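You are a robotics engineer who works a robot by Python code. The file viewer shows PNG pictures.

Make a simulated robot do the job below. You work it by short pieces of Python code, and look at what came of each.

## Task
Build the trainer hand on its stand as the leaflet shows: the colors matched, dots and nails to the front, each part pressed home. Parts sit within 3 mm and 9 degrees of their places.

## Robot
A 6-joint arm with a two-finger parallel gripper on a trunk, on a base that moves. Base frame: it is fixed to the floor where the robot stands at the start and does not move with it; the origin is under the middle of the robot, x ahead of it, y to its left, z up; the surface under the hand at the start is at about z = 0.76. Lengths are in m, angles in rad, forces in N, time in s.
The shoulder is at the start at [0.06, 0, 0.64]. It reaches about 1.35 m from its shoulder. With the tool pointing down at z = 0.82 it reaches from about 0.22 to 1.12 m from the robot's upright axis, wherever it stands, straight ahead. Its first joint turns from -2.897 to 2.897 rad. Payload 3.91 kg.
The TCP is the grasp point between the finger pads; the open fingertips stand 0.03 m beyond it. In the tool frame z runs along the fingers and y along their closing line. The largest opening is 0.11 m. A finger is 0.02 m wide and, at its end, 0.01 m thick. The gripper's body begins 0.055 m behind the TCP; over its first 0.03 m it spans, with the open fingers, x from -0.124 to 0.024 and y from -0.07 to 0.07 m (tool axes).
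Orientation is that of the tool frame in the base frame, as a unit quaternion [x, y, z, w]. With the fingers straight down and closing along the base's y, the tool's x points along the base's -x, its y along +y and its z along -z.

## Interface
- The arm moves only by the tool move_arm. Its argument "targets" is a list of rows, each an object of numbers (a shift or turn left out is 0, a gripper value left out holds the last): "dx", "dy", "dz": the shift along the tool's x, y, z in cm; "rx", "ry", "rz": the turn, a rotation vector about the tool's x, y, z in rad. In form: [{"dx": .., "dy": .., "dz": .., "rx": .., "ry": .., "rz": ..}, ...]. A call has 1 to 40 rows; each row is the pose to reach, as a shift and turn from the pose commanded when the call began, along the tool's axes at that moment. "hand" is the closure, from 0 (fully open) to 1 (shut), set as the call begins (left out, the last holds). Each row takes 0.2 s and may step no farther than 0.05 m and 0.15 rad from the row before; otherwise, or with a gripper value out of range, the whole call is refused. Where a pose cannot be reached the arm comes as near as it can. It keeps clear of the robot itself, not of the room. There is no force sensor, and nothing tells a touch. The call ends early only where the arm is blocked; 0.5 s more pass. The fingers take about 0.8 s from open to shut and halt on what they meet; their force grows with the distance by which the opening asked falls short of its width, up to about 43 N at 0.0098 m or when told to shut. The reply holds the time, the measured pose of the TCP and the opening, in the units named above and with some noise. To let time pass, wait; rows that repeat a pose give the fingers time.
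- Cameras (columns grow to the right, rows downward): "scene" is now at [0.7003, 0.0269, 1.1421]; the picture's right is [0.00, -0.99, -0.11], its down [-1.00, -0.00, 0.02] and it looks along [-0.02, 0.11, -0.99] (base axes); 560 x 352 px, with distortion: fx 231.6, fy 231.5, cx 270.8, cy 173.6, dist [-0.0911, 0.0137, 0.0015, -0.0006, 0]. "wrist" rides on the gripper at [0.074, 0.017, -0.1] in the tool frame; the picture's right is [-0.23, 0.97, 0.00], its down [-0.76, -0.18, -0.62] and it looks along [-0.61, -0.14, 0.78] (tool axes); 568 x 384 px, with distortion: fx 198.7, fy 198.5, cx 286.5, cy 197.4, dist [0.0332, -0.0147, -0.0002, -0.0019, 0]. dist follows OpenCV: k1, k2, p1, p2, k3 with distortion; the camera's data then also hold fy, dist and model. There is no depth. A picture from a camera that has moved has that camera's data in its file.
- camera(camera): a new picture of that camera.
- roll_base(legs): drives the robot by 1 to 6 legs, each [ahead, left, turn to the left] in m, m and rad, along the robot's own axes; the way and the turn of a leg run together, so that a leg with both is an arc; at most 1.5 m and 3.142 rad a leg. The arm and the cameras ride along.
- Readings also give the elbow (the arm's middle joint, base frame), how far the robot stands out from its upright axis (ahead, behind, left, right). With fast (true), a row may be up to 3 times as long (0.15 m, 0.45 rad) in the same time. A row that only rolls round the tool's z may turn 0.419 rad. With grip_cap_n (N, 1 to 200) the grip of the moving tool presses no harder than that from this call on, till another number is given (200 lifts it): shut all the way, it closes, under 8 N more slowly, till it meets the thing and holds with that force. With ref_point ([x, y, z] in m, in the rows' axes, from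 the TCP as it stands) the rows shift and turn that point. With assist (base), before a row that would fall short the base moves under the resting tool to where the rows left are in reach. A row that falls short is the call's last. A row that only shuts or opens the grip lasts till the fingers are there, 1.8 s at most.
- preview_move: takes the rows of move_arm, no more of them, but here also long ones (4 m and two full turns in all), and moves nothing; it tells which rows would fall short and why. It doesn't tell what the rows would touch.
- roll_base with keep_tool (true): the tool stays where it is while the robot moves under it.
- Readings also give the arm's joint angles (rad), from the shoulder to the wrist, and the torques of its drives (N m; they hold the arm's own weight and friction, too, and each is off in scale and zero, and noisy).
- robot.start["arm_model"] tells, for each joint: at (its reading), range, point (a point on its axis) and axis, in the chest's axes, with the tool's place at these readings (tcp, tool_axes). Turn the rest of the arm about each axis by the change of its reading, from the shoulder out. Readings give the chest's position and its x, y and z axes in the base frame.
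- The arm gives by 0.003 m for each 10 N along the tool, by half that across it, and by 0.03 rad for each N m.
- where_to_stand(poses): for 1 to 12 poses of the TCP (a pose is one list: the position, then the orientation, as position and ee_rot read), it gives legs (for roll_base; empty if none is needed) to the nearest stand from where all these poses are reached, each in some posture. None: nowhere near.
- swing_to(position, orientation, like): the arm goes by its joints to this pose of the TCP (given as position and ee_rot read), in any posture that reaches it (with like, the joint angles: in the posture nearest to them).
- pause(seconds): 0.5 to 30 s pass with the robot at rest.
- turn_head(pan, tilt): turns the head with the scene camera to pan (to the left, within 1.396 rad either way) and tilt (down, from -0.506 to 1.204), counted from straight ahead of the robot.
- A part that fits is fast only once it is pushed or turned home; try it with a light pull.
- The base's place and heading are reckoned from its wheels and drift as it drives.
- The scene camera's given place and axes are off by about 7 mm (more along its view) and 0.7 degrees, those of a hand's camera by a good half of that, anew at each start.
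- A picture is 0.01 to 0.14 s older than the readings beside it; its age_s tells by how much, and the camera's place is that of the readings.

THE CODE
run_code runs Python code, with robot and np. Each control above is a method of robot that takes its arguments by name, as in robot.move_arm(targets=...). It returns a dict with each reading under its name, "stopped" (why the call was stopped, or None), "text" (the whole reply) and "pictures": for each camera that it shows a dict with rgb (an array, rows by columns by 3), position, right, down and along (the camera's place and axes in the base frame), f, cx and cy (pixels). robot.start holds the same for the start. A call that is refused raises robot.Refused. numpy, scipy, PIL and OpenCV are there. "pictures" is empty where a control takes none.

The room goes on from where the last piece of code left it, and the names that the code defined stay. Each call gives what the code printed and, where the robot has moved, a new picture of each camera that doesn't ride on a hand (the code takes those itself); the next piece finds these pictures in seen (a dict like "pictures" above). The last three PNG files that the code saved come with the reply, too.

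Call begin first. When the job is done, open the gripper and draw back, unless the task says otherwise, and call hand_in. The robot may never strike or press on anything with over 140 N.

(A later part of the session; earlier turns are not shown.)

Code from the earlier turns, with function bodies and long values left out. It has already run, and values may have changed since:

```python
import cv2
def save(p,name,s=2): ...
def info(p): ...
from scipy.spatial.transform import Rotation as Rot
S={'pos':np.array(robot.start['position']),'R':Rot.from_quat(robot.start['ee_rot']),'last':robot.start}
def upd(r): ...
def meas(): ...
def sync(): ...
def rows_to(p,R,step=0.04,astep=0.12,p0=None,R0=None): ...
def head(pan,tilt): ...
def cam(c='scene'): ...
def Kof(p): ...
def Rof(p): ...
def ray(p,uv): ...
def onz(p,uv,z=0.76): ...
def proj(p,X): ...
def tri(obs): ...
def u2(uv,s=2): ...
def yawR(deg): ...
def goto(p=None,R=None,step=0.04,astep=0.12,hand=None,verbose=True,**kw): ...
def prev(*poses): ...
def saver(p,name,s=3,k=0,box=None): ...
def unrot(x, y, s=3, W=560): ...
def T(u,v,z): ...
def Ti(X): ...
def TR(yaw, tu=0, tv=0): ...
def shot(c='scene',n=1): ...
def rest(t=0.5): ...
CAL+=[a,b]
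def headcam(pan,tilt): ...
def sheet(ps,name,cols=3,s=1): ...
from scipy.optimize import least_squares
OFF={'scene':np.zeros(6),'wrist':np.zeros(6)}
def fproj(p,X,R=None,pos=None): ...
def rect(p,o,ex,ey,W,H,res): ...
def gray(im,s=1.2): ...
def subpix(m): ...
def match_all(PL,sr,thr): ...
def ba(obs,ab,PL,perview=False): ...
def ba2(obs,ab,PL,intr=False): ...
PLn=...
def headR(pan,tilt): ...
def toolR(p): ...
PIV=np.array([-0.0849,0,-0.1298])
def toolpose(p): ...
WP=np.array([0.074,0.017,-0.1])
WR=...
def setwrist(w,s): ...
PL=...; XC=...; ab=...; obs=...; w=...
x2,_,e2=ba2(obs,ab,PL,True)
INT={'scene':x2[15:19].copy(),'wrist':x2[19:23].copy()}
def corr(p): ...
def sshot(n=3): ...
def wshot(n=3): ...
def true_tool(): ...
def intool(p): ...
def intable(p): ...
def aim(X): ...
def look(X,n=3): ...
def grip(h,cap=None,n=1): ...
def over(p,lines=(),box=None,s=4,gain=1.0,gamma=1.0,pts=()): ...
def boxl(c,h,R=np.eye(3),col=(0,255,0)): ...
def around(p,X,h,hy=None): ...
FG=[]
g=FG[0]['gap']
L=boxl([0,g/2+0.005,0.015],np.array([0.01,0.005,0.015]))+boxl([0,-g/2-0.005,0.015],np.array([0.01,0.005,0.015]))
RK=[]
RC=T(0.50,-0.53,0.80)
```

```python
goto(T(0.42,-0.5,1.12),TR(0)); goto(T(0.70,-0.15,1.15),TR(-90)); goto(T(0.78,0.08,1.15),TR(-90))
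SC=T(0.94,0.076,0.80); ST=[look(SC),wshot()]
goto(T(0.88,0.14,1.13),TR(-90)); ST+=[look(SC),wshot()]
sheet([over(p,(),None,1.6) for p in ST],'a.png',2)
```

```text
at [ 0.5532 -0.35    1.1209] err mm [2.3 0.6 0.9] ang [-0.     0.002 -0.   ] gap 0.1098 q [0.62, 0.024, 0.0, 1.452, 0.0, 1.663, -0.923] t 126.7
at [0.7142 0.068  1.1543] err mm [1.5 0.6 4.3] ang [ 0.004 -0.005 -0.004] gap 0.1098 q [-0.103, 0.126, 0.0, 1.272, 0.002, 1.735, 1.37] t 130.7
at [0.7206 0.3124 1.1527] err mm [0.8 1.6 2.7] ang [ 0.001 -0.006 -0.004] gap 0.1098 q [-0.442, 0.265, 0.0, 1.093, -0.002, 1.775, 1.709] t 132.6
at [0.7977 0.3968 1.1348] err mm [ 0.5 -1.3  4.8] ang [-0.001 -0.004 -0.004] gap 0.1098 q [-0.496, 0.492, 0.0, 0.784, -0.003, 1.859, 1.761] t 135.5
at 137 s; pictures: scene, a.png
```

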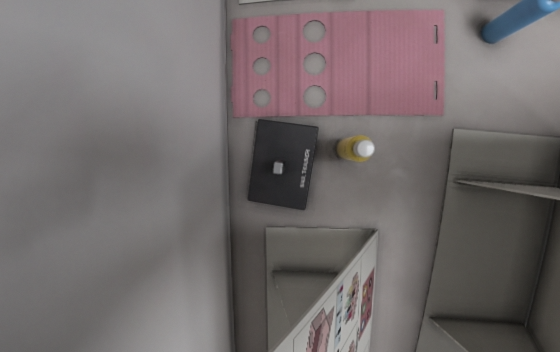

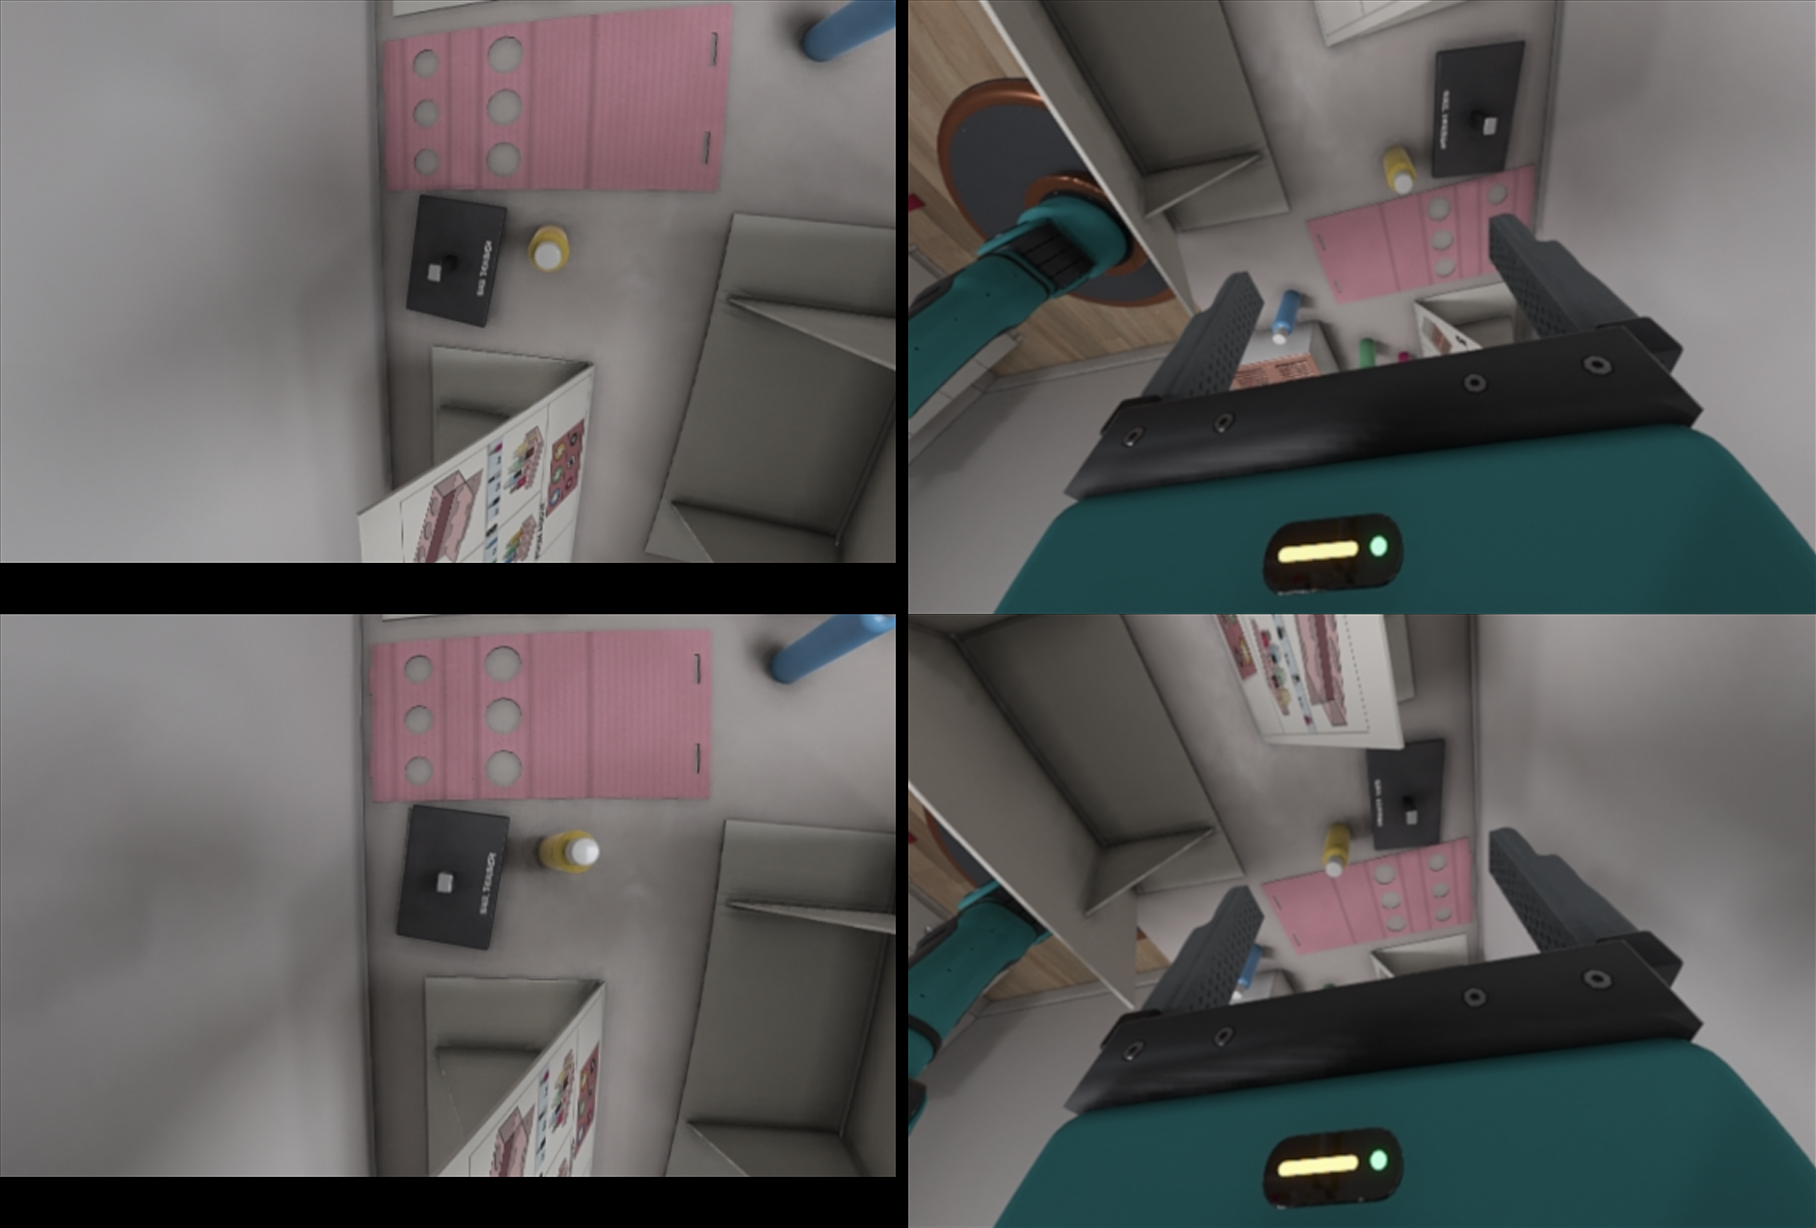

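```python
def sp(x,y,s,W,H,cols=2):  # sheet pixel -> (index, uv)
    i=int(y//H)*cols+int(x//W); return i,((x%W+0.5)/s-0.5,(y%H+0.5)/s-0.5)
def tris(ps,pts,s,W,H,cols=2):
    o=[sp(x,y,s,W,H,cols) for x,y in pts]; X,e=tri([(ps[i],uv) for i,uv in o]); return Ti(X).round(4),e
a=(1.6,908,614)
print('post top',tris(ST,[(434,272),(1490,125),(445,882),(1411.5,817)],*a))
print('bottle top',tris(ST,[(547,256),(1403,184),(585,851),(1335,868)],*a))
print('card top',tris(ST,[(359,515),(1403,749)],*a))
print('card bottom',tris(ST,[(594,364),(1328,45),(606,983),(1265,741)],*a))
print('stand c',tris(ST,[(420,196),(414,805),(1442,843)],*a))
print('stand c',tris(ST,[(506,207),(509,817),(1375,849),(1433,176)],*a))
print('stand c',tris(ST,[(407,309),(397,933),(1444,740),(1524,42)],*a))
print('stand c',tris(ST,[(485,326),(488,949),(1438,50)],*a))
print('pink c',tris(ST,[(719,190),(710,798),(1307,221),(1262,884)],*a))
print('wall',Ti(onz(ST[2],[(232,100),(234,300),(228,100),(230,300)],0.76)))
```

```text
post top (array([0.9238, 0.0619, 0.84  ]), [[0.0, -0.0], [-0.5, 0.1], [-0.6, 0.3], [0.0, 0.2]])
bottle top (array([0.8176, 0.0349, 0.8759]), [[-0.1, -0.2], [-0.0, -0.4], [-1.1, 0.2], [-0.6, 0.5]])
card top (array([0.911 , 0.1727, 1.0241]), [[-1.1, -0.5], [-1.2, -0.2]])
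card bottom (array([0.7614, 0.1717, 0.766 ]), [[-0.6, 0.7], [-1.4, 0.4], [-1.5, -0.4], [-0.1, 0.6]])
stand c (array([ 0.9643, -0.0125,  0.773 ]), [[-0.8, -0.6], [-1.4, 0.3], [-1.6, -0.0]])
stand c (array([0.8657, 0.0004, 0.7701]), [[-0.3, 0.2], [-0.7, 0.2], [-0.2, -0.0], [-0.5, 0.6]])
stand c (array([0.9806, 0.1226, 0.7766]), [[-0.5, -0.6], [-0.1, 0.6], [-0.3, 0.3], [-0.4, -0.3]])
stand c (array([0.8849, 0.1374, 0.7712]), [[-0.4, 0.2], [-0.5, 0.0], [-0.9, 0.6]])
pink c (array([ 0.6638, -0.0206,  0.7638]), [[-2.5, 0.3], [-1.1, 0.0], [-1.0, 0.2], [-0.7, 0.7]])
wall [[ 1.0111 -0.0489  0.76  ]
 [ 1.0153  0.3263  0.76  ]
 [ 1.0183 -0.0492  0.76  ]
 [ 1.0233  0.3272  0.76  ]]
at 137 s; pictures: none, as the robot has not moved
```

```python
goto(T(0.75,0.1,1.17),TR(-90)); goto(T(0.55,0.35,1.2),TR(0)); goto(T(0.48,0.55,1.15),TR(90))
PC=T(0.56,0.62,0.80); PM=[look(PC),wshot()]
goto(T(0.48,0.58,1.04),TR(90)); PM+=[look(PC),wshot()]
sheet([over(p,(),None,1.6) for p in PM],'a.png',2)
```

```text
at [0.688  0.3203 1.1704] err mm [ 2.8 -0.6  0.4] ang [-0.001 -0.004 -0.004] gap 0.1098 q [-0.473, 0.223, 0.0, 1.114, -0.002, 1.798, 1.74] t 139.0
at [0.42   0.4999 1.2015] err mm [0.7 0.7 1.5] ang [-0.006 -0.001 -0.   ] gap 0.1098 q [-0.949, 0.082, 0.0, 1.236, -0.003, 1.824, 0.642] t 142.3
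at [0.2933 0.6681 1.1527] err mm [ 0.9 -0.8  2.7] ang [-0.003 -0.     0.004] gap 0.1098 q [-1.237, 0.222, 0.0, 1.152, -0.002, 1.766, -0.642] t 145.7
at [0.2845 0.697  1.0425] err mm [ 1.1 -0.5  2.5] ang [-0.004 -0.002  0.001] gap 0.1098 q [-1.262, 0.23, 0.0, 1.344, -0.002, 1.567, -0.616] t 148.5
at 150 s; pictures: scene, a.png
```

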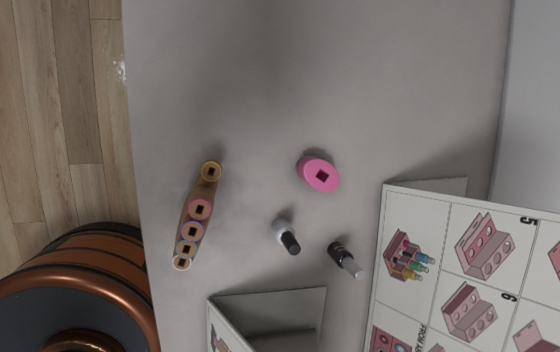

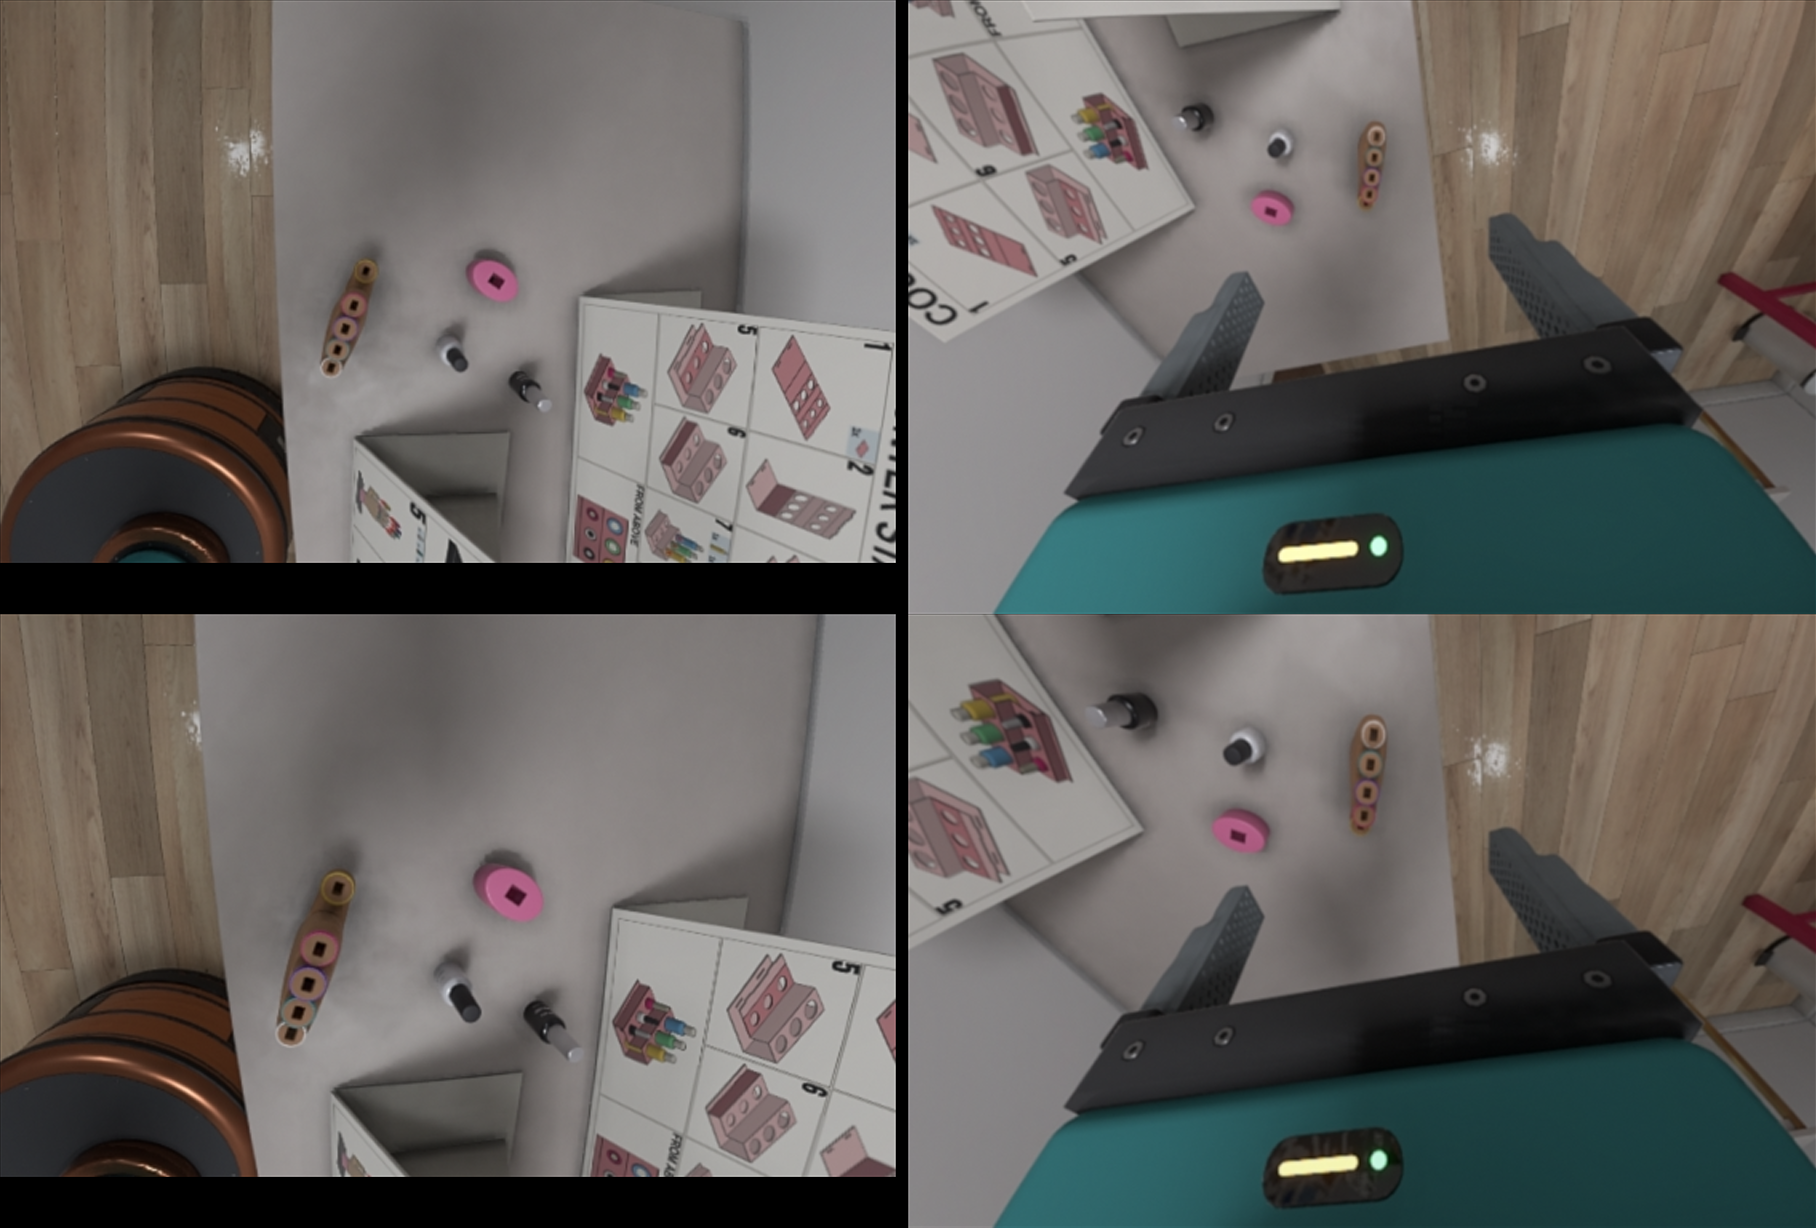

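```python
for n,pts in dict(cuff=[(496,281),(1271,211),(516,895),(1238,835)],b1=[(459,364),(1277,146),(470,1012),(1236,752)],b2=[(545,405),(1181,121),(574,1054),(1094,716)],
  thumb=[(366,271),(337.5,888)],index=[(353,305),(1368,194),(319,949),(1363,816)],mid=[(345,329),(1371.5,177),(307.5,985),(1366,792.5)],ring=[(337,350),(1374,157),(298,1012),(1370,764)],pinky=[(331,367),(1376,136),(291,1033),(1373.5,734)],
  cardCS=[(581,296),(1193,209),(613,908),(1142,831)],cardTH=[(355,436),(331,1090)]).items():
    print(n,tris(PM,pts,*a))
```

```text
cuff (array([0.6357, 0.6136, 0.7941]), [[0.1, -0.1], [-0.2, -0.2], [-0.4, 0.1], [0.0, 0.3]])
b1 (array([0.5859, 0.5339, 0.8274]), [[-0.7, 0.1], [-1.0, 0.8], [-1.8, -0.3], [-0.8, -0.3]])
b2 (array([0.6783, 0.4857, 0.8327]), [[-0.6, -0.0], [-1.1, 0.6], [0.3, 0.3], [1.3, -0.4]])
thumb (array([0.4964, 0.6267, 0.806 ]), [[-0.2, -0.0], [0.3, 0.1]])
index (array([0.4873, 0.6018, 0.8615]), [[0.9, 0.1], [0.7, 0.1], [0.9, 0.3], [0.4, -0.1]])
mid (array([0.4799, 0.5825, 0.8656]), [[0.4, -0.1], [0.1, -0.0], [0.6, 0.2], [0.6, -0.0]])
ring (array([0.4724, 0.5636, 0.8608]), [[0.4, -0.3], [0.3, -0.1], [0.3, 0.5], [0.3, 0.1]])
pinky (array([0.4656, 0.5455, 0.852 ]), [[0.2, -0.0], [0.4, -0.1], [0.4, 0.1], [0.0, 0.2]])
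cardCS (array([0.7553, 0.591 , 0.7685]), [[0.1, -0.2], [0.8, -0.8], [1.5, -0.1], [0.0, 0.1]])
cardTH (array([0.4791, 0.4337, 0.7673]), [[-0.4, -0.0], [0.5, 0.0]])
at 150 s; pictures: none, as the robot has not moved
```

```python
def hg(g): return float(1-g/0.11)
CF=T(0.6357,0.6136,0.794)
goto(T(0.62,0.62,0.98),TR(130),hand=hg(0.06))
CV=[]
goto(T(0.67,0.57,0.90),TR(130)); CV.append(look(CF))
goto(T(0.6357,0.6136,0.87),TR(130)); CV.append(look(CF)); CV.append(wshot())
head(0.35,0.4); rest(); CV.append(sshot()); head(-0.35,0.4); rest(); CV.append(sshot())
def ortho(p,c,half=0.04,res=0.00015,ang=0):
    # table-frame top view centred on c (table coords); picture up = +u turned by ang, left = +v
    n=int(2*half/res); ca,sa=np.cos(np.radians(ang)),np.sin(np.radians(ang))
    ex=T(sa,-ca,0); ey=T(-ca,-sa,0)
    im,_=rect(p,T(*c)-(n-1)/2*res*(ex+ey),ex,ey,n,n,res); return dict(rgb=im)
sheet([ortho(p,(0.6357,0.6136,0.794)) for p in CV],'a.png',3)
```

```text
at [0.4051 0.7762 0.9812] err mm [ 0.2 -1.5  1.2] ang [-0.001  0.002  0.003] gap 0.0602 q [-1.154, 0.447, 0.0, 1.145, 0.0, 1.552, -1.422] t 152.0
at [0.4694 0.7439 0.9012] err mm [ 1.8 -1.2  1.2] ang [-0.001  0.002  0.002] gap 0.0602 q [-1.068, 0.445, 0.0, 1.29, 0.0, 1.407, -1.506] t 153.3
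at [0.4225 0.7749 0.871 ] err mm [ 0.7 -1.5  1. ] ang [-0.006 -0.    -0.   ] gap 0.0602 q [-1.134, 0.466, 0.0, 1.312, -0.003, 1.363, -1.44] t 155.8
at 161 s; pictures: scene, a.png
```

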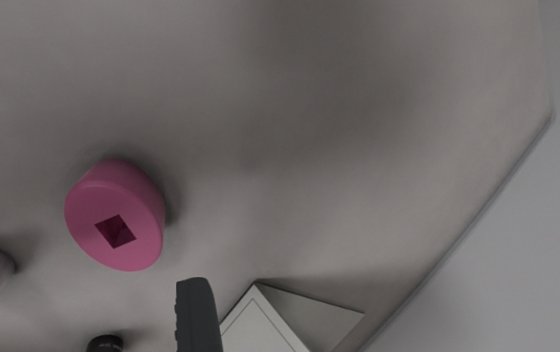

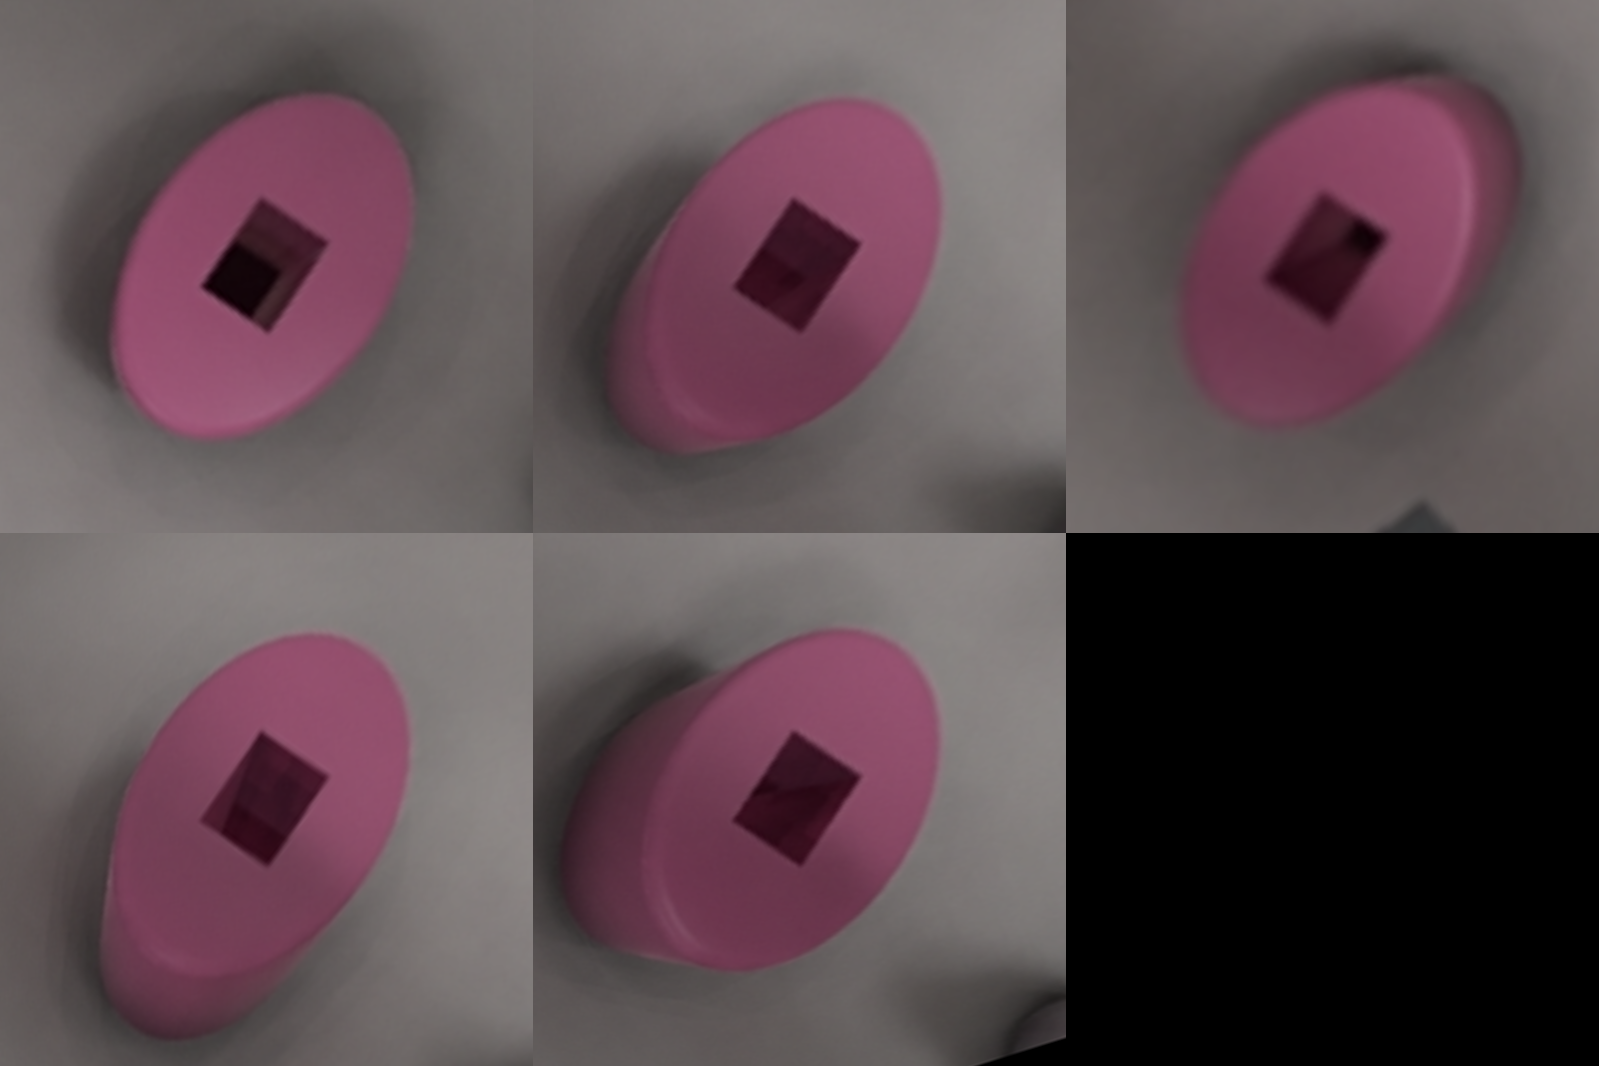

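```python
from scipy.ndimage import map_coordinates, gaussian_filter1d
def seg(a,b,n=8,m=0.15,pol=0):
    a=np.array(a,float); b=np.array(b,float); t=np.linspace(m,1-m,n)[:,None]
    return (a+(b-a)*t,np.tile((b-a)/np.linalg.norm(b-a),(n,1)),pol)
def Rz(d): return Rot.from_euler('z',d,degrees=True).as_matrix()
def rectE(c,hx,hy,R,n=8,m=0.15,which=(0,1,2,3),pol=0):
    V=[np.array(c)+R@np.array([a*hx,b*hy,0]) for a,b in((1,-1),(1,1),(-1,1),(-1,-1),(1,-1))]
    return [seg(V[i],V[i+1],n,m,pol) for i in which]
def ellE(c,a,b,R,n=24,t0=0,t1=360,pol=0):
    t=np.radians(np.linspace(t0,t1,n,endpoint=(t1-t0)<360))
    P=np.array(c)+np.c_[a*np.cos(t),b*np.sin(t),0*t]@R.T; Tn=np.c_[-a*np.sin(t),b*np.cos(t),0*t]@R.T
    return [(P,Tn/np.linalg.norm(Tn,axis=1,keepdims=True),pol)]
def fitE(views,model,x0,free=None,srs=(4,2,1.5),chan=None,thr=3,sig=None,verbose=True,prior=None):
    x=np.array(x0,float); free=list(range(len(x))) if free is None else list(free)
    ims=[(p['rgb'].astype(np.float32) if chan is None else chan(p['rgb'].astype(np.float32))[...,None]) for p in views]
    def flat(x,p):
        E=model(x,p); return np.vstack([e[0] for e in E]),np.vstack([e[1] for e in E]),np.hstack([np.full(len(e[0]),e[2]) for e in E])
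    for sr in srs:
        O=[]
        for p,im in zip(views,ims):
            P,Tn,pol=flat(x,p); uv=fproj(p,P); t=fproj(p,P+1e-4*Tn)-uv; t/=np.linalg.norm(t,axis=1,keepdims=True)+1e-12; n=np.c_[t[:,1],-t[:,0]]
            s=np.arange(-sr-1.5,sr+1.51,0.25); prof=0
            for o in(-0.7,0,0.7):
                G=uv[:,None]+n[:,None]*s[None,:,None]+o*t[:,None]
                prof=prof+np.stack([map_coordinates(im[...,c],[G[...,1],G[...,0]],order=1,mode='nearest') for c in range(im.shape[2])],-1)/3
            d=gaussian_filter1d(prof,2.2,axis=1,order=1)*4
            g=np.where(pol[:,None]==0,np.sqrt((d**2).mean(-1)),d.mean(-1)*pol[:,None])[:,5:-5]; ss=s[5:-5]
            k=g.argmax(1); kk=np.clip(k,1,len(ss)-2); i=np.arange(len(k)); a_,b_,c_=g[i,kk-1],g[i,kk],g[i,kk+1]
            off=ss[kk]+0.25*0.5*(a_-c_)/(a_-2*b_+c_-1e-9); H,W=im.shape[:2]
            ok=(k==kk)&(b_>thr)&(uv[:,0]>2)&(uv[:,0]<W-3)&(uv[:,1]>2)&(uv[:,1]<H-3)
            if 'mask' in p: ok&=~p['mask'][np.clip(uv[:,1].round().astype(int),0,H-1),np.clip(uv[:,0].round().astype(int),0,W-1)]
            O.append((uv+n*off[:,None],n,ok))
        def res(y,split=False):
            xx=x.copy(); xx[free]=y; out=[]
            for p,(q,n,ok) in zip(views,O):
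                out.append((((fproj(p,flat(xx,p)[0])-q)*n).sum(1))[ok])
            if split: return out
            if prior is not None: out.append(np.atleast_1d(prior(xx)))
            return np.hstack(out)
        s=least_squares(res,x[free],loss='cauchy',f_scale=max(0.25,sr/6),x_scale='jac',diff_step=None); x[free]=s.x
    rs=res(s.x,True)
    try: sd=np.sqrt(np.diag(np.linalg.inv(s.jac.T@s.jac)))*0.3
    except: sd=None
    if verbose: print('fit',np.round(x,5).tolist(),'\n  sd',None if sd is None else np.round(sd,5).tolist(),'\n  n',[len(r) for r in rs],'med',[round(float(np.median(np.abs(r))),2) if len(r) else None for r in rs])
    return x
def showE(views,model,x,c,h=40,s=6,name='a.png',cols=3,gamma=0.8,gain=1.0,hy=None):
    sheet([over(p,[e[0] for e in model(x,p) if len(e[0])>1],around(p,c,h,hy),s,gamma=gamma,gain=gain) for p in views],name,cols)
mrect=lambda x,p: rectE(x[:3],x[4],x[5],Rz(x[3]))
CVt=[intable(p) for p in CV]
xc=fitE([CVt[i] for i in(0,1,3,4)],mrect,[0.6357,0.6136,0.794,-34,0.008,0.006])
xw=fitE([CVt[2]],mrect,xc,free=(0,1,3))
mell=lambda x,p: ellE(x[:3],x[4],x[5],Rz(x[3]),48)
xe=fitE([CVt[0]],mell,[*xc[:4],0.028,0.019],free=(0,1,3,4,5))
showE(CVt,lambda x,p:mrect(xc,p)+mell(xe,p),xc,xc[:3],60,4)
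```

```text
fit [0.63588, 0.61381, 0.7938, -33.9489, 0.00814, 0.00618] 
  sd [3e-05, 4e-05, 8e-05, 0.27906, 3e-05, 2e-05] 
  n [32, 32, 32, 32] med [0.07, 0.05, 0.07, 0.04]
fit [0.63697, 0.61468, 0.7938, -34.05884, 0.00814, 0.00618] 
  sd [0.00013, 0.00013, 1.73232] 
  n [32] med [0.16]
fit [0.63587, 0.61391, 0.7938, -34.27619, 0.02835, 0.01898] 
  sd [6e-05, 5e-05, 0.30139, 9e-05, 6e-05] 
  n [47] med [0.09]
at 161 s; pictures: a.png
```

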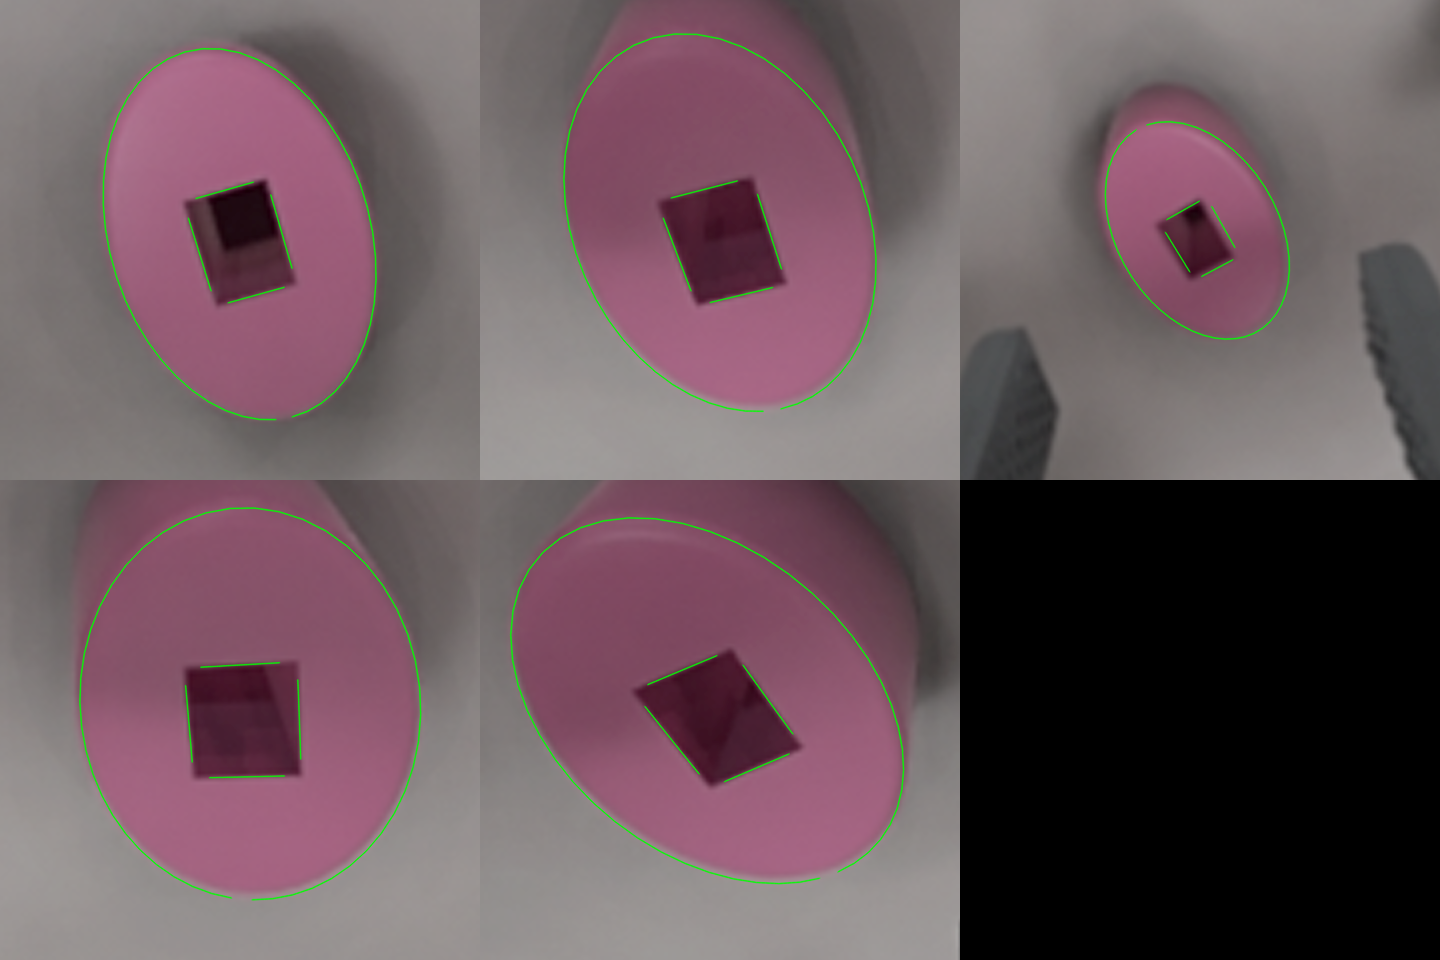

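```python
def servo(p,R,tol=0.00025,atol=0.003,n=6,gain=0.8,verbose=True,**kw):
    p=np.array(p,float); log=[]
    for i in range(n+1):
        t,Rt=true_tool(); e=p-t; w=(R*Rt.inv()).as_rotvec(); log.append((Ti(e)*1000).round(2).tolist()+(Ti(w)*1000).round(0).tolist())
        if (np.abs(Ti(e)).max()<tol and np.abs(w).max()<atol) or i==n: break
        g=1.0 if np.linalg.norm(e)>0.004 else gain; ga=1.0 if np.linalg.norm(w)>0.02 else gain
        r=goto(S['pos']+g*e,Rot.from_rotvec(ga*w)*S['R'],verbose=False,**kw)
        if r['stopped']: break
        rest()
    if verbose:
        for l in (log if verbose==2 else log[-1:]): print('  servo err',l,len(log)-1)
    return t,Rt
head(0,0.45)
Rc=TR(180+xc[3]); YO=0.0004
def tcp_for(X,R,off=(0,YO,0)): return T(*X)-R.apply(off)
t,Rt=servo(tcp_for((xc[0],xc[1],0.84),Rc),Rc,verbose=2)
save(sshot(),'a.png')
```

```text
servo err [-1.04, 1.7, -32.05, 4.0, -2.0, 280.0] 6
  servo err [0.77, -0.82, -0.08, -1.0, 0.0, -0.0] 6
  servo err [-0.59, -0.16, 0.02, -1.0, 0.0, 0.0] 6
  servo err [-0.59, -0.16, 0.02, -1.0, 0.0, 0.0] 6
  servo err [0.32, 0.39, -0.28, -1.0, 0.0, 0.0] 6
  servo err [0.32, 0.39, -0.28, -1.0, 0.0, 0.0] 6
  servo err [-0.81, -0.2, 0.52, -1.0, 0.0, 0.0] 6
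at 169 s; pictures: scene, a.png
```

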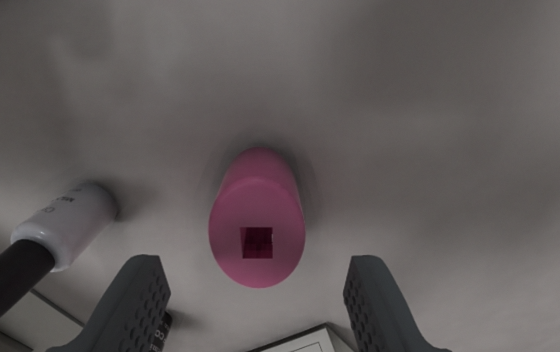

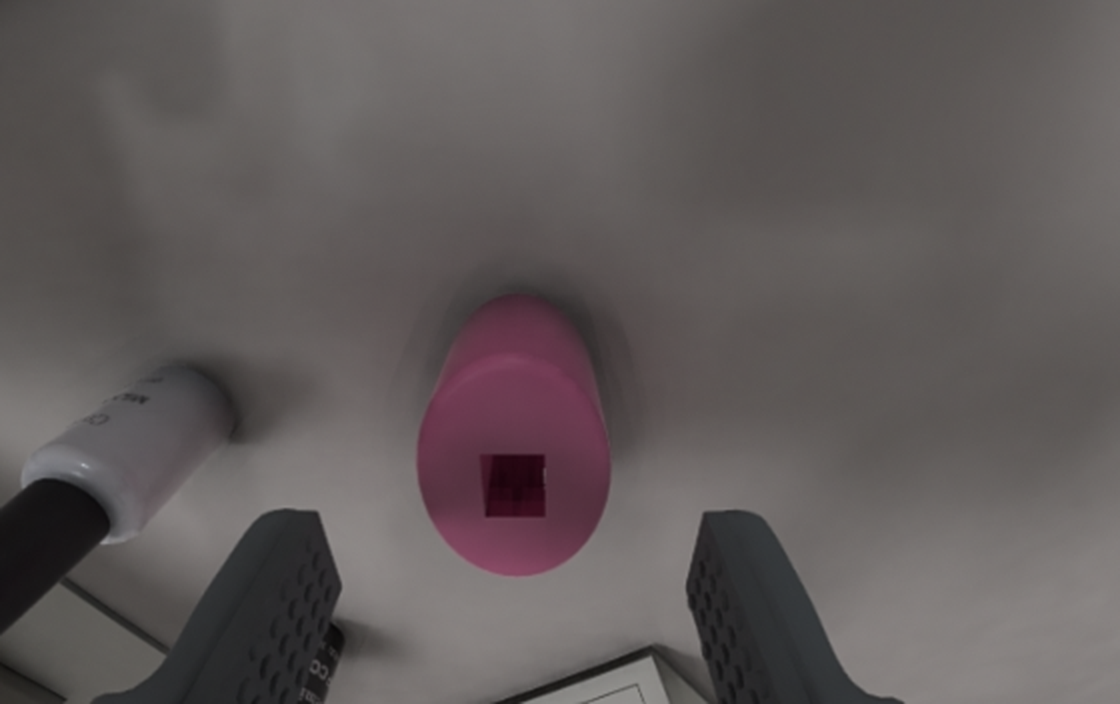

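```python
def probe(d,n):
    t0,R0=true_tool(); c0=S['pos'].copy()
    for i in range(n):
        goto(S['pos']+T(*d),verbose=False); t,R=true_tool()
        print('cmd',(Ti(S['pos']-c0)*1000).round(2),'true',(Ti(t-t0)*1000).round(2),(Ti((R*R0.inv()).as_rotvec())*1000).round(1),S['last']['joint angles'],S['last']['clock'])
probe((0.0003,0,0),10); print(); probe((-0.0003,0,0),10); print(); probe((0,0,0.0003),8)
```

```text
cmd [ 0.3 -0.   0. ] true [-0.03 -0.1   0.  ] [-0.  0. -0.] [-1.134, 0.475, 0.0, 1.358, 0.0, 1.304, -1.719] 169.4
cmd [ 0.6 -0.   0. ] true [-0.03 -0.1   0.  ] [-0.  0. -0.] [-1.134, 0.475, 0.0, 1.358, 0.0, 1.304, -1.719] 169.7
cmd [ 0.9 -0.   0. ] true [-0. -0.  0.] [-0.  0. -0.] [-1.134, 0.475, 0.0, 1.358, 0.0, 1.304, -1.719] 170.0
cmd [ 1.2 -0.   0. ] true [-0.03 -0.1   0.  ] [-0.  0. -0.] [-1.134, 0.475, 0.0, 1.358, 0.0, 1.304, -1.719] 170.3
cmd [ 1.5 -0.   0. ] true [1.1  0.49 0.3 ] [0. 0. 0.] [-1.134, 0.476, 0.0, 1.354, 0.0, 1.306, -1.719] 170.8
cmd [ 1.8 -0.   0. ] true [1.1  0.49 0.3 ] [0. 0. 0.] [-1.134, 0.476, 0.0, 1.354, 0.0, 1.306, -1.719] 171.1
cmd [ 2.1 -0.   0. ] true [1.1  0.49 0.3 ] [-0. -0.  0.] [-1.134, 0.476, 0.0, 1.354, 0.0, 1.306, -1.719] 171.4
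cmd [ 2.4 -0.   0. ] true [2.13 1.11 0.5 ] [-0.1  0.1 -0. ] [-1.134, 0.478, 0.0, 1.351, 0.0, 1.307, -1.721] 172.1
cmd [ 2.7 -0.   0. ] true [ 2.64  0.74 -0.  ] [-0.1  0.1 -0. ] [-1.134, 0.478, 0.0, 1.351, 0.0, 1.306, -1.721] 172.7
cmd [ 3. -0.  0.] true [ 2.74  0.71 -0.1 ] [0. 0. 0.] [-1.133, 0.478, 0.0, 1.351, 0.0, 1.306, -1.721] 172.9

cmd [-0.3  0.   0. ] true [-0.09  0.03  0.  ] [-0. -0. -0.] [-1.134, 0.478, 0.0, 1.351, 0.0, 1.306, -1.721] 173.2
cmd [-0.6  0.   0. ] true [-0.88 -0.46  0.3 ] [-0.  -0.1  0. ] [-1.134, 0.476, 0.0, 1.353, 0.0, 1.306, -1.721] 173.8
cmd [-0.9  0.   0. ] true [-0.97 -0.43  0.3 ] [-0.  -0.1  0. ] [-1.134, 0.476, 0.0, 1.354, 0.0, 1.306, -1.721] 174.0
cmd [-1.2  0.   0. ] true [-1.23 -0.25 -0.4 ] [-0.1  0.  -0. ] [-1.134, 0.478, 0.0, 1.354, 0.0, 1.304, -1.721] 174.7
cmd [-1.5  0.   0. ] true [-1.32 -0.21 -0.39] [-0.1 -0.   0. ] [-1.134, 0.478, 0.0, 1.354, 0.0, 1.304, -1.719] 174.9
cmd [-1.8  0.   0. ] true [-1.33 -0.21 -0.4 ] [-0.1  0.  -0. ] [-1.134, 0.478, 0.0, 1.354, 0.0, 1.304, -1.719] 175.2
cmd [-2.1  0.   0. ] true [-2.11 -0.7  -0.2 ] [-0.  -0.1  0. ] [-1.134, 0.476, 0.0, 1.356, 0.0, 1.304, -1.719] 175.7
cmd [-2.4  0.   0. ] true [-2.2  -0.67 -0.2 ] [-0.1  0.   0. ] [-1.134, 0.476, 0.0, 1.356, 0.0, 1.304, -1.719] 175.9
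cmd [-2.7  0.   0. ] true [-2.11 -0.7  -0.2 ] [-0.1  0.  -0. ] [-1.134, 0.476, 0.0, 1.356, 0.0, 1.304, -1.719] 176.2
cmd [-3.  0.  0.] true [-3.11 -1.23 -0.9 ] [-0.1  0.  -0. ] [-1.134, 0.475, 0.0, 1.361, 0.0, 1.3, -1.719] 176.9

cmd [0.  0.  0.3] true [-0.09  0.35  0.3 ] [ 0.  -0.1  0.1] [-1.136, 0.475, 0.0, 1.36, 0.0, 1.302, -1.719] 177.2
cmd [0.  0.  0.6] true [0.45 0.08 1.6 ] [ 0.2 -0.1  0. ] [-1.134, 0.475, 0.0, 1.358, 0.0, 1.304, -1.719] 177.7
cmd [0.  0.  0.9] true [0.44 0.07 1.6 ] [ 0.1 -0.   0. ] [-1.134, 0.475, 0.0, 1.358, 0.0, 1.304, -1.719] 178.0
cmd [0.  0.  1.2] true [-0.2  0.7  2.1] [ 0.1 -0.1  0. ] [-1.136, 0.475, 0.0, 1.356, 0.0, 1.306, -1.719] 178.9
cmd [0.  0.  1.5] true [-0.43  0.98  2.4 ] [ 0.1 -0.   0. ] [-1.136, 0.475, 0.0, 1.356, 0.0, 1.306, -1.717] 179.3
cmd [0.  0.  1.8] true [-0.77  1.19  2.6 ] [ 0.  -0.1  0.1] [-1.136, 0.475, 0.0, 1.356, 0.0, 1.306, -1.717] 179.6
cmd [0.  0.  2.1] true [-0.77  1.2   2.6 ] [ 0.1 -0.1  0.1] [-1.136, 0.475, 0.0, 1.356, 0.0, 1.306, -1.717] 179.9
cmd [0.  0.  2.4] true [-0.77  1.2   2.6 ] [ 0.1 -0.   0.1] [-1.136, 0.475, 0.0, 1.356, 0.0, 1.306, -1.717] 180.2
at 180 s; pictures: scene
```

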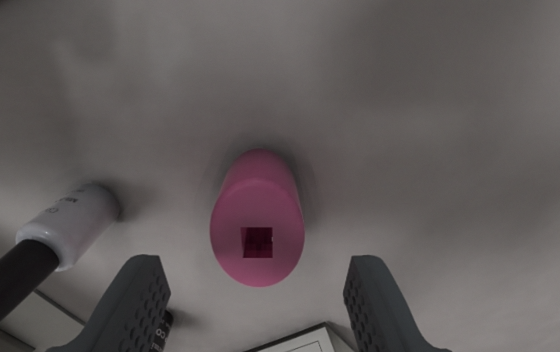

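```python
t0,R0=true_tool(); c0=S['pos'].copy()
for du in (0,0,0,0.25,0.5,0.75,1.0,1.25,1.5,1.75,2.0,0,0):
    c=c0+T(du/1000,0,0)
    goto(c+[0,0,0.01],verbose=False); tu,_=true_tool(); goto(c,step=0.005,verbose=False); t,R=true_tool(); rest(); t2,_=true_tool()
    print(du,'up',(Ti(tu-c-t0+c0)*1000).round(2),'down',(Ti(t-c-t0+c0)*1000).round(2),(Ti(t2-t)*1000).round(2),(Ti((R*R0.inv()).as_rotvec())*1000).round(1),S['last']['joint angles'])
```

```text
0 up [ 0.6  -0.4   9.99] down [1.22 0.55 1.  ] [-0.06  0.13 -0.2 ] [ 0.  -0.  -0.1] [-1.136, 0.476, 0.0, 1.351, 0.0, 1.309, -1.717]
0 up [ 1.01 -0.43 10.69] down [1.2  0.14 1.1 ] [-0.25  0.19 -0.2 ] [ 0.  -0.  -0.1] [-1.136, 0.475, 0.0, 1.353, 0.0, 1.307, -1.717]
0 up [ 0.9   0.23 10.99] down [0.54 0.04 0.9 ] [0. 0. 0.] [-0. -0. -0.] [-1.136, 0.475, 0.0, 1.354, 0.0, 1.307, -1.717]
0.25 up [ 0.25 -0.06 10.59] down [0.38 0.32 0.7 ] [-0.03 -0.09 -0.1 ] [-0.1 -0.  -0.1] [-1.136, 0.475, 0.0, 1.354, 0.0, 1.307, -1.717]
0.5 up [ 0.53 -0.03 10.39] down [0.32 0.26 1.3 ] [-0.32 -0.   -0.5 ] [-0. -0. -0.] [-1.136, 0.475, 0.0, 1.354, 0.0, 1.307, -1.717]
0.75 up [ 0.25 -0.12 10.79] down [0.86 0.12 1.4 ] [-0.12 -0.06 -0.1 ] [ 0.  -0.  -0.1] [-1.136, 0.475, 0.0, 1.351, 0.0, 1.309, -1.719]
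1.0 up [ 0.03  0.3  10.09] down [0.54 0.56 0.51] [-0.03 -0.09 -0.11] [-0.1 -0.  -0.1] [-1.136, 0.476, 0.0, 1.353, 0.0, 1.307, -1.719]
1.25 up [ 0.15 -0.87 10.29] down [-0.3   0.01  0.91] [-0.03 -0.1  -0.01] [-0.1 -0.   0. ] [-1.136, 0.475, 0.0, 1.353, 0.0, 1.307, -1.719]
1.5 up [-0.65  0.04 10.  ] down [ 0.87 -0.45  0.5 ] [-0.09  0.04 -0.1 ] [-0.   0.  -0.2] [-1.134, 0.476, 0.0, 1.353, 0.0, 1.307, -1.719]
1.75 up [ 0.08 -0.17 10.29] down [0.49 0.13 0.91] [-0.03 -0.09 -0.1 ] [-0.  -0.1 -0. ] [-1.134, 0.476, 0.0, 1.351, 0.0, 1.309, -1.719]
2.0 up [-0.15  0.24 10.69] down [0.27 0.54 0.31] [-0.03 -0.09 -0.1 ] [-0.  -0.1 -0. ] [-1.134, 0.476, 0.0, 1.351, 0.0, 1.307, -1.719]
0 up [-0.9   0.81 10.01] down [0.15 0.15 0.7 ] [-0.12 -0.06  0.  ] [-0.1  0.1 -0.1] [-1.136, 0.473, 0.0, 1.354, 0.0, 1.307, -1.717]
0 up [-0.39  0.43 10.49] down [0.46 0.48 0.9 ] [ 0.1  -0.03 -0.1 ] [-0.1  0.1 -0.1] [-1.136, 0.475, 0.0, 1.353, 0.0, 1.307, -1.717]
at 209 s; pictures: scene
```

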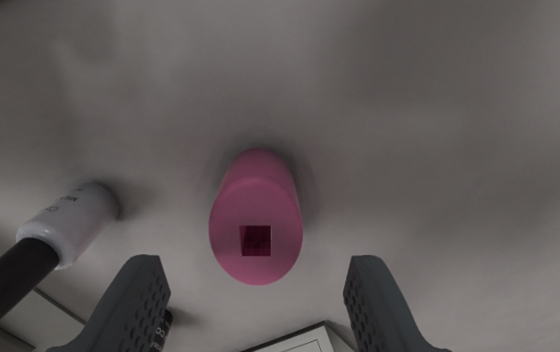

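```python
WOBS=[(CV[2],T(*xc[:3]),T(*xw[:3]))]
for k in range(3):
    goto(S['pos']+[0,0,0.01*(-1)**k],verbose=False); rest()
    s_=sshot(); w_=wshot()
    x1=fitE([intable(s_)],mrect,xc,free=(0,1),verbose=False); x2_=fitE([intable(w_)],mrect,xc,free=(0,1),verbose=False)
    Rt=s_['tool'][1]
    print('scene',(Rt.T@T(*(x1-xc)[:3])*1000).round(2),'wrist',(Rt.T@T(*(x2_-xc)[:3])*1000).round(2))
    WOBS.append((w_,T(*xc[:3]),T(*x2_[:3])))
print(CV[2]['tool'][1].T@T(*(xw-xc)[:3])*1000)
```

```text
scene [-0.04 -0.07  0.  ] wrist [ 0.33 -1.24  0.  ]
scene [-0.09  0.05 -0.  ] wrist [ 0.32 -1.17  0.  ]
scene [ 0.04  0.03 -0.  ] wrist [ 0.3  -1.17  0.  ]
[ 0.0285 -1.3889 -0.0046]
at 213 s; pictures: scene
```

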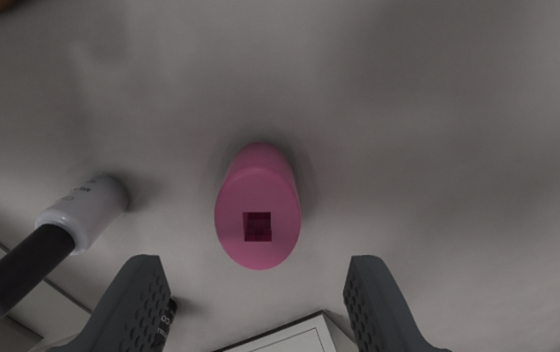

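```python
def refit_wrist():
    W=[(CAL[int(i)],XC[int(j)],np.array([u,v])) for i,j,u,v in obs if CAL[int(i)]['cam']=='wrist']
    groups={}
    for p,X,uv in W: groups.setdefault(id(p),[p,[],[]]); groups[id(p)][1].append(X); groups[id(p)][2].append(uv)
    ex=[(w['raw'],X,fproj(w,Xs)) for w,X,Xs in WOBS]
    def res(x,split=False):
        OFF['wrist']=x[:6]; INT['wrist']=x[6:]
        a=[(fproj(corr(p),np.array(X))-np.array(uv)) for p,X,uv in groups.values()]; b=[(fproj(corr(p),X)-uv) for p,X,uv in ex]
        if split: return a,b
        return np.r_[np.vstack(a).ravel(),4*np.hstack(b)]
    x0=np.r_[OFF['wrist'],INT['wrist']]; a,b=res(x0,True); print([r.mean(0).round(2).tolist() for r in a],np.round(b,2))
    s=least_squares(res,x0,x_scale=1e-3,loss='soft_l1',f_scale=1.0); a,b=res(s.x,True); print(x0,s.x); print([r.mean(0).round(2).tolist() for r in a],np.round(b,2))
refit_wrist()
servo(tcp_for((xc[0],xc[1],0.802),Rc),Rc,tol=0.0006,n=3)
r=grip(1,cap=25); rest()
HC=[intool(sshot())]; save(HC[0],'a.png'); print(Ti(true_tool()[0]))
```

```text
[[0.0, -0.02], [0.02, -0.04], [-0.08, -0.04], [0.16, -0.14], [0.26, -0.03], [0.11, -0.2], [0.47, 0.26], [-0.33, -0.01], [-0.11, 0.12], [0.21, 0.15], [-0.24, 0.18], [0.07, 0.24], [0.16, 0.21]] [[ 1.44 -0.31]
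 [ 1.5   0.03]
 [ 1.49  0.04]
 [ 1.41  0.02]]
[-0.0058  0.0044  0.0104 -0.0011  0.002  -0.0001 -0.0005 -0.0015 -0.0011 -0.0003] [-0.0055  0.0015  0.0089  0.0007  0.0019 -0.0002  0.0001 -0.0002 -0.0015  0.    ]
[[0.2, 0.0], [0.08, -0.03], [-0.13, -0.04], [0.2, -0.22], [0.11, -0.11], [0.1, -0.22], [0.42, 0.28], [-0.43, -0.01], [-0.18, 0.14], [0.04, 0.2], [-0.24, 0.17], [0.03, 0.17], [-0.03, 0.3]] [[ 0.47 -0.24]
 [ 0.33  0.11]
 [ 0.21  0.12]
 [ 0.23  0.1 ]]
  servo err [-0.34, 0.29, 0.42, -1.0, 0.0, 0.0] 1
gap 0.0371 None
[0.6365 0.614  0.8014]
at 216 s; pictures: scene, a.png
```

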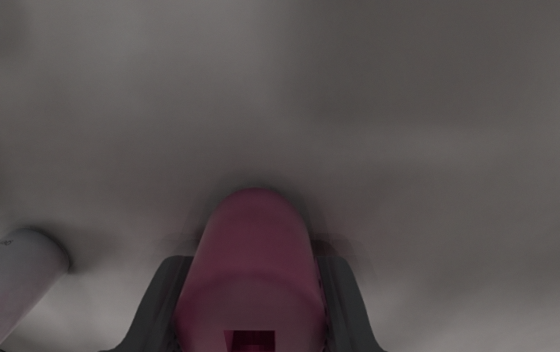

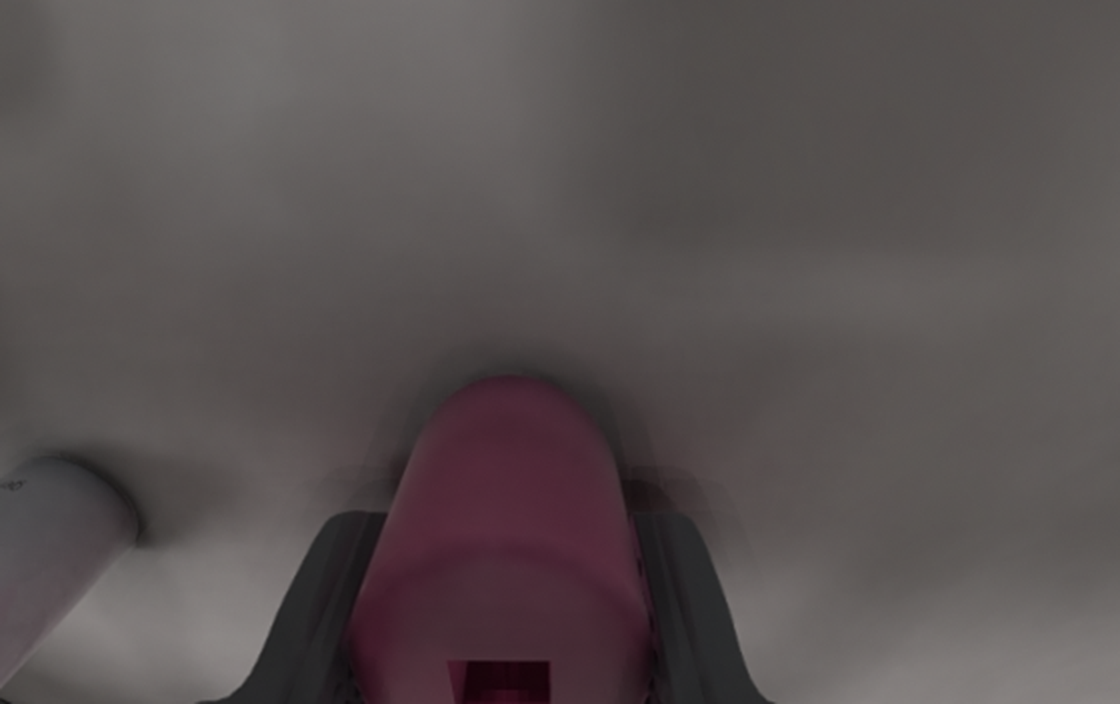

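```python
tg,Rg=true_tool(); pred=Rg.inv().apply(T(*xc[:3])-tg); print('pred',pred)
goto(S['pos']+[0,0,0.12],step=0.02); HC=[]
for pn in (0,0.2,-0.2):
    head(pn,0.51); rest(); HC.append(intool(sshot()))
HC.append(intool(wshot()))
xh=fitE(HC,mrect,[pred[0],YO,pred[2],0,xc[4],xc[5]],free=(0,1,2,3))
showE(HC,mrect,xh,np.array([-0.005,0,0.015]),100,4,cols=2,hy=70,gamma=0.6)
```

```text
pred [-0.0005  0.0005  0.0076]
at [0.4245 0.7752 0.9217] err mm [ 3.5 -1.2  1. ] ang [-0.002 -0.006  0.001] gap 0.0371 q [-1.134, 0.456, 0.0, 1.237, -0.007, 1.445, -1.719] t 217.7
fit [-0.00063, 0.00078, 0.00725, -0.09949, 0.00814, 0.00618] 
  sd [5e-05, 1e-05, 3e-05, 0.22379] 
  n [32, 32, 32, 32] med [0.28, 0.1, 0.11, 0.26]
at 223 s; pictures: scene, a.png
```

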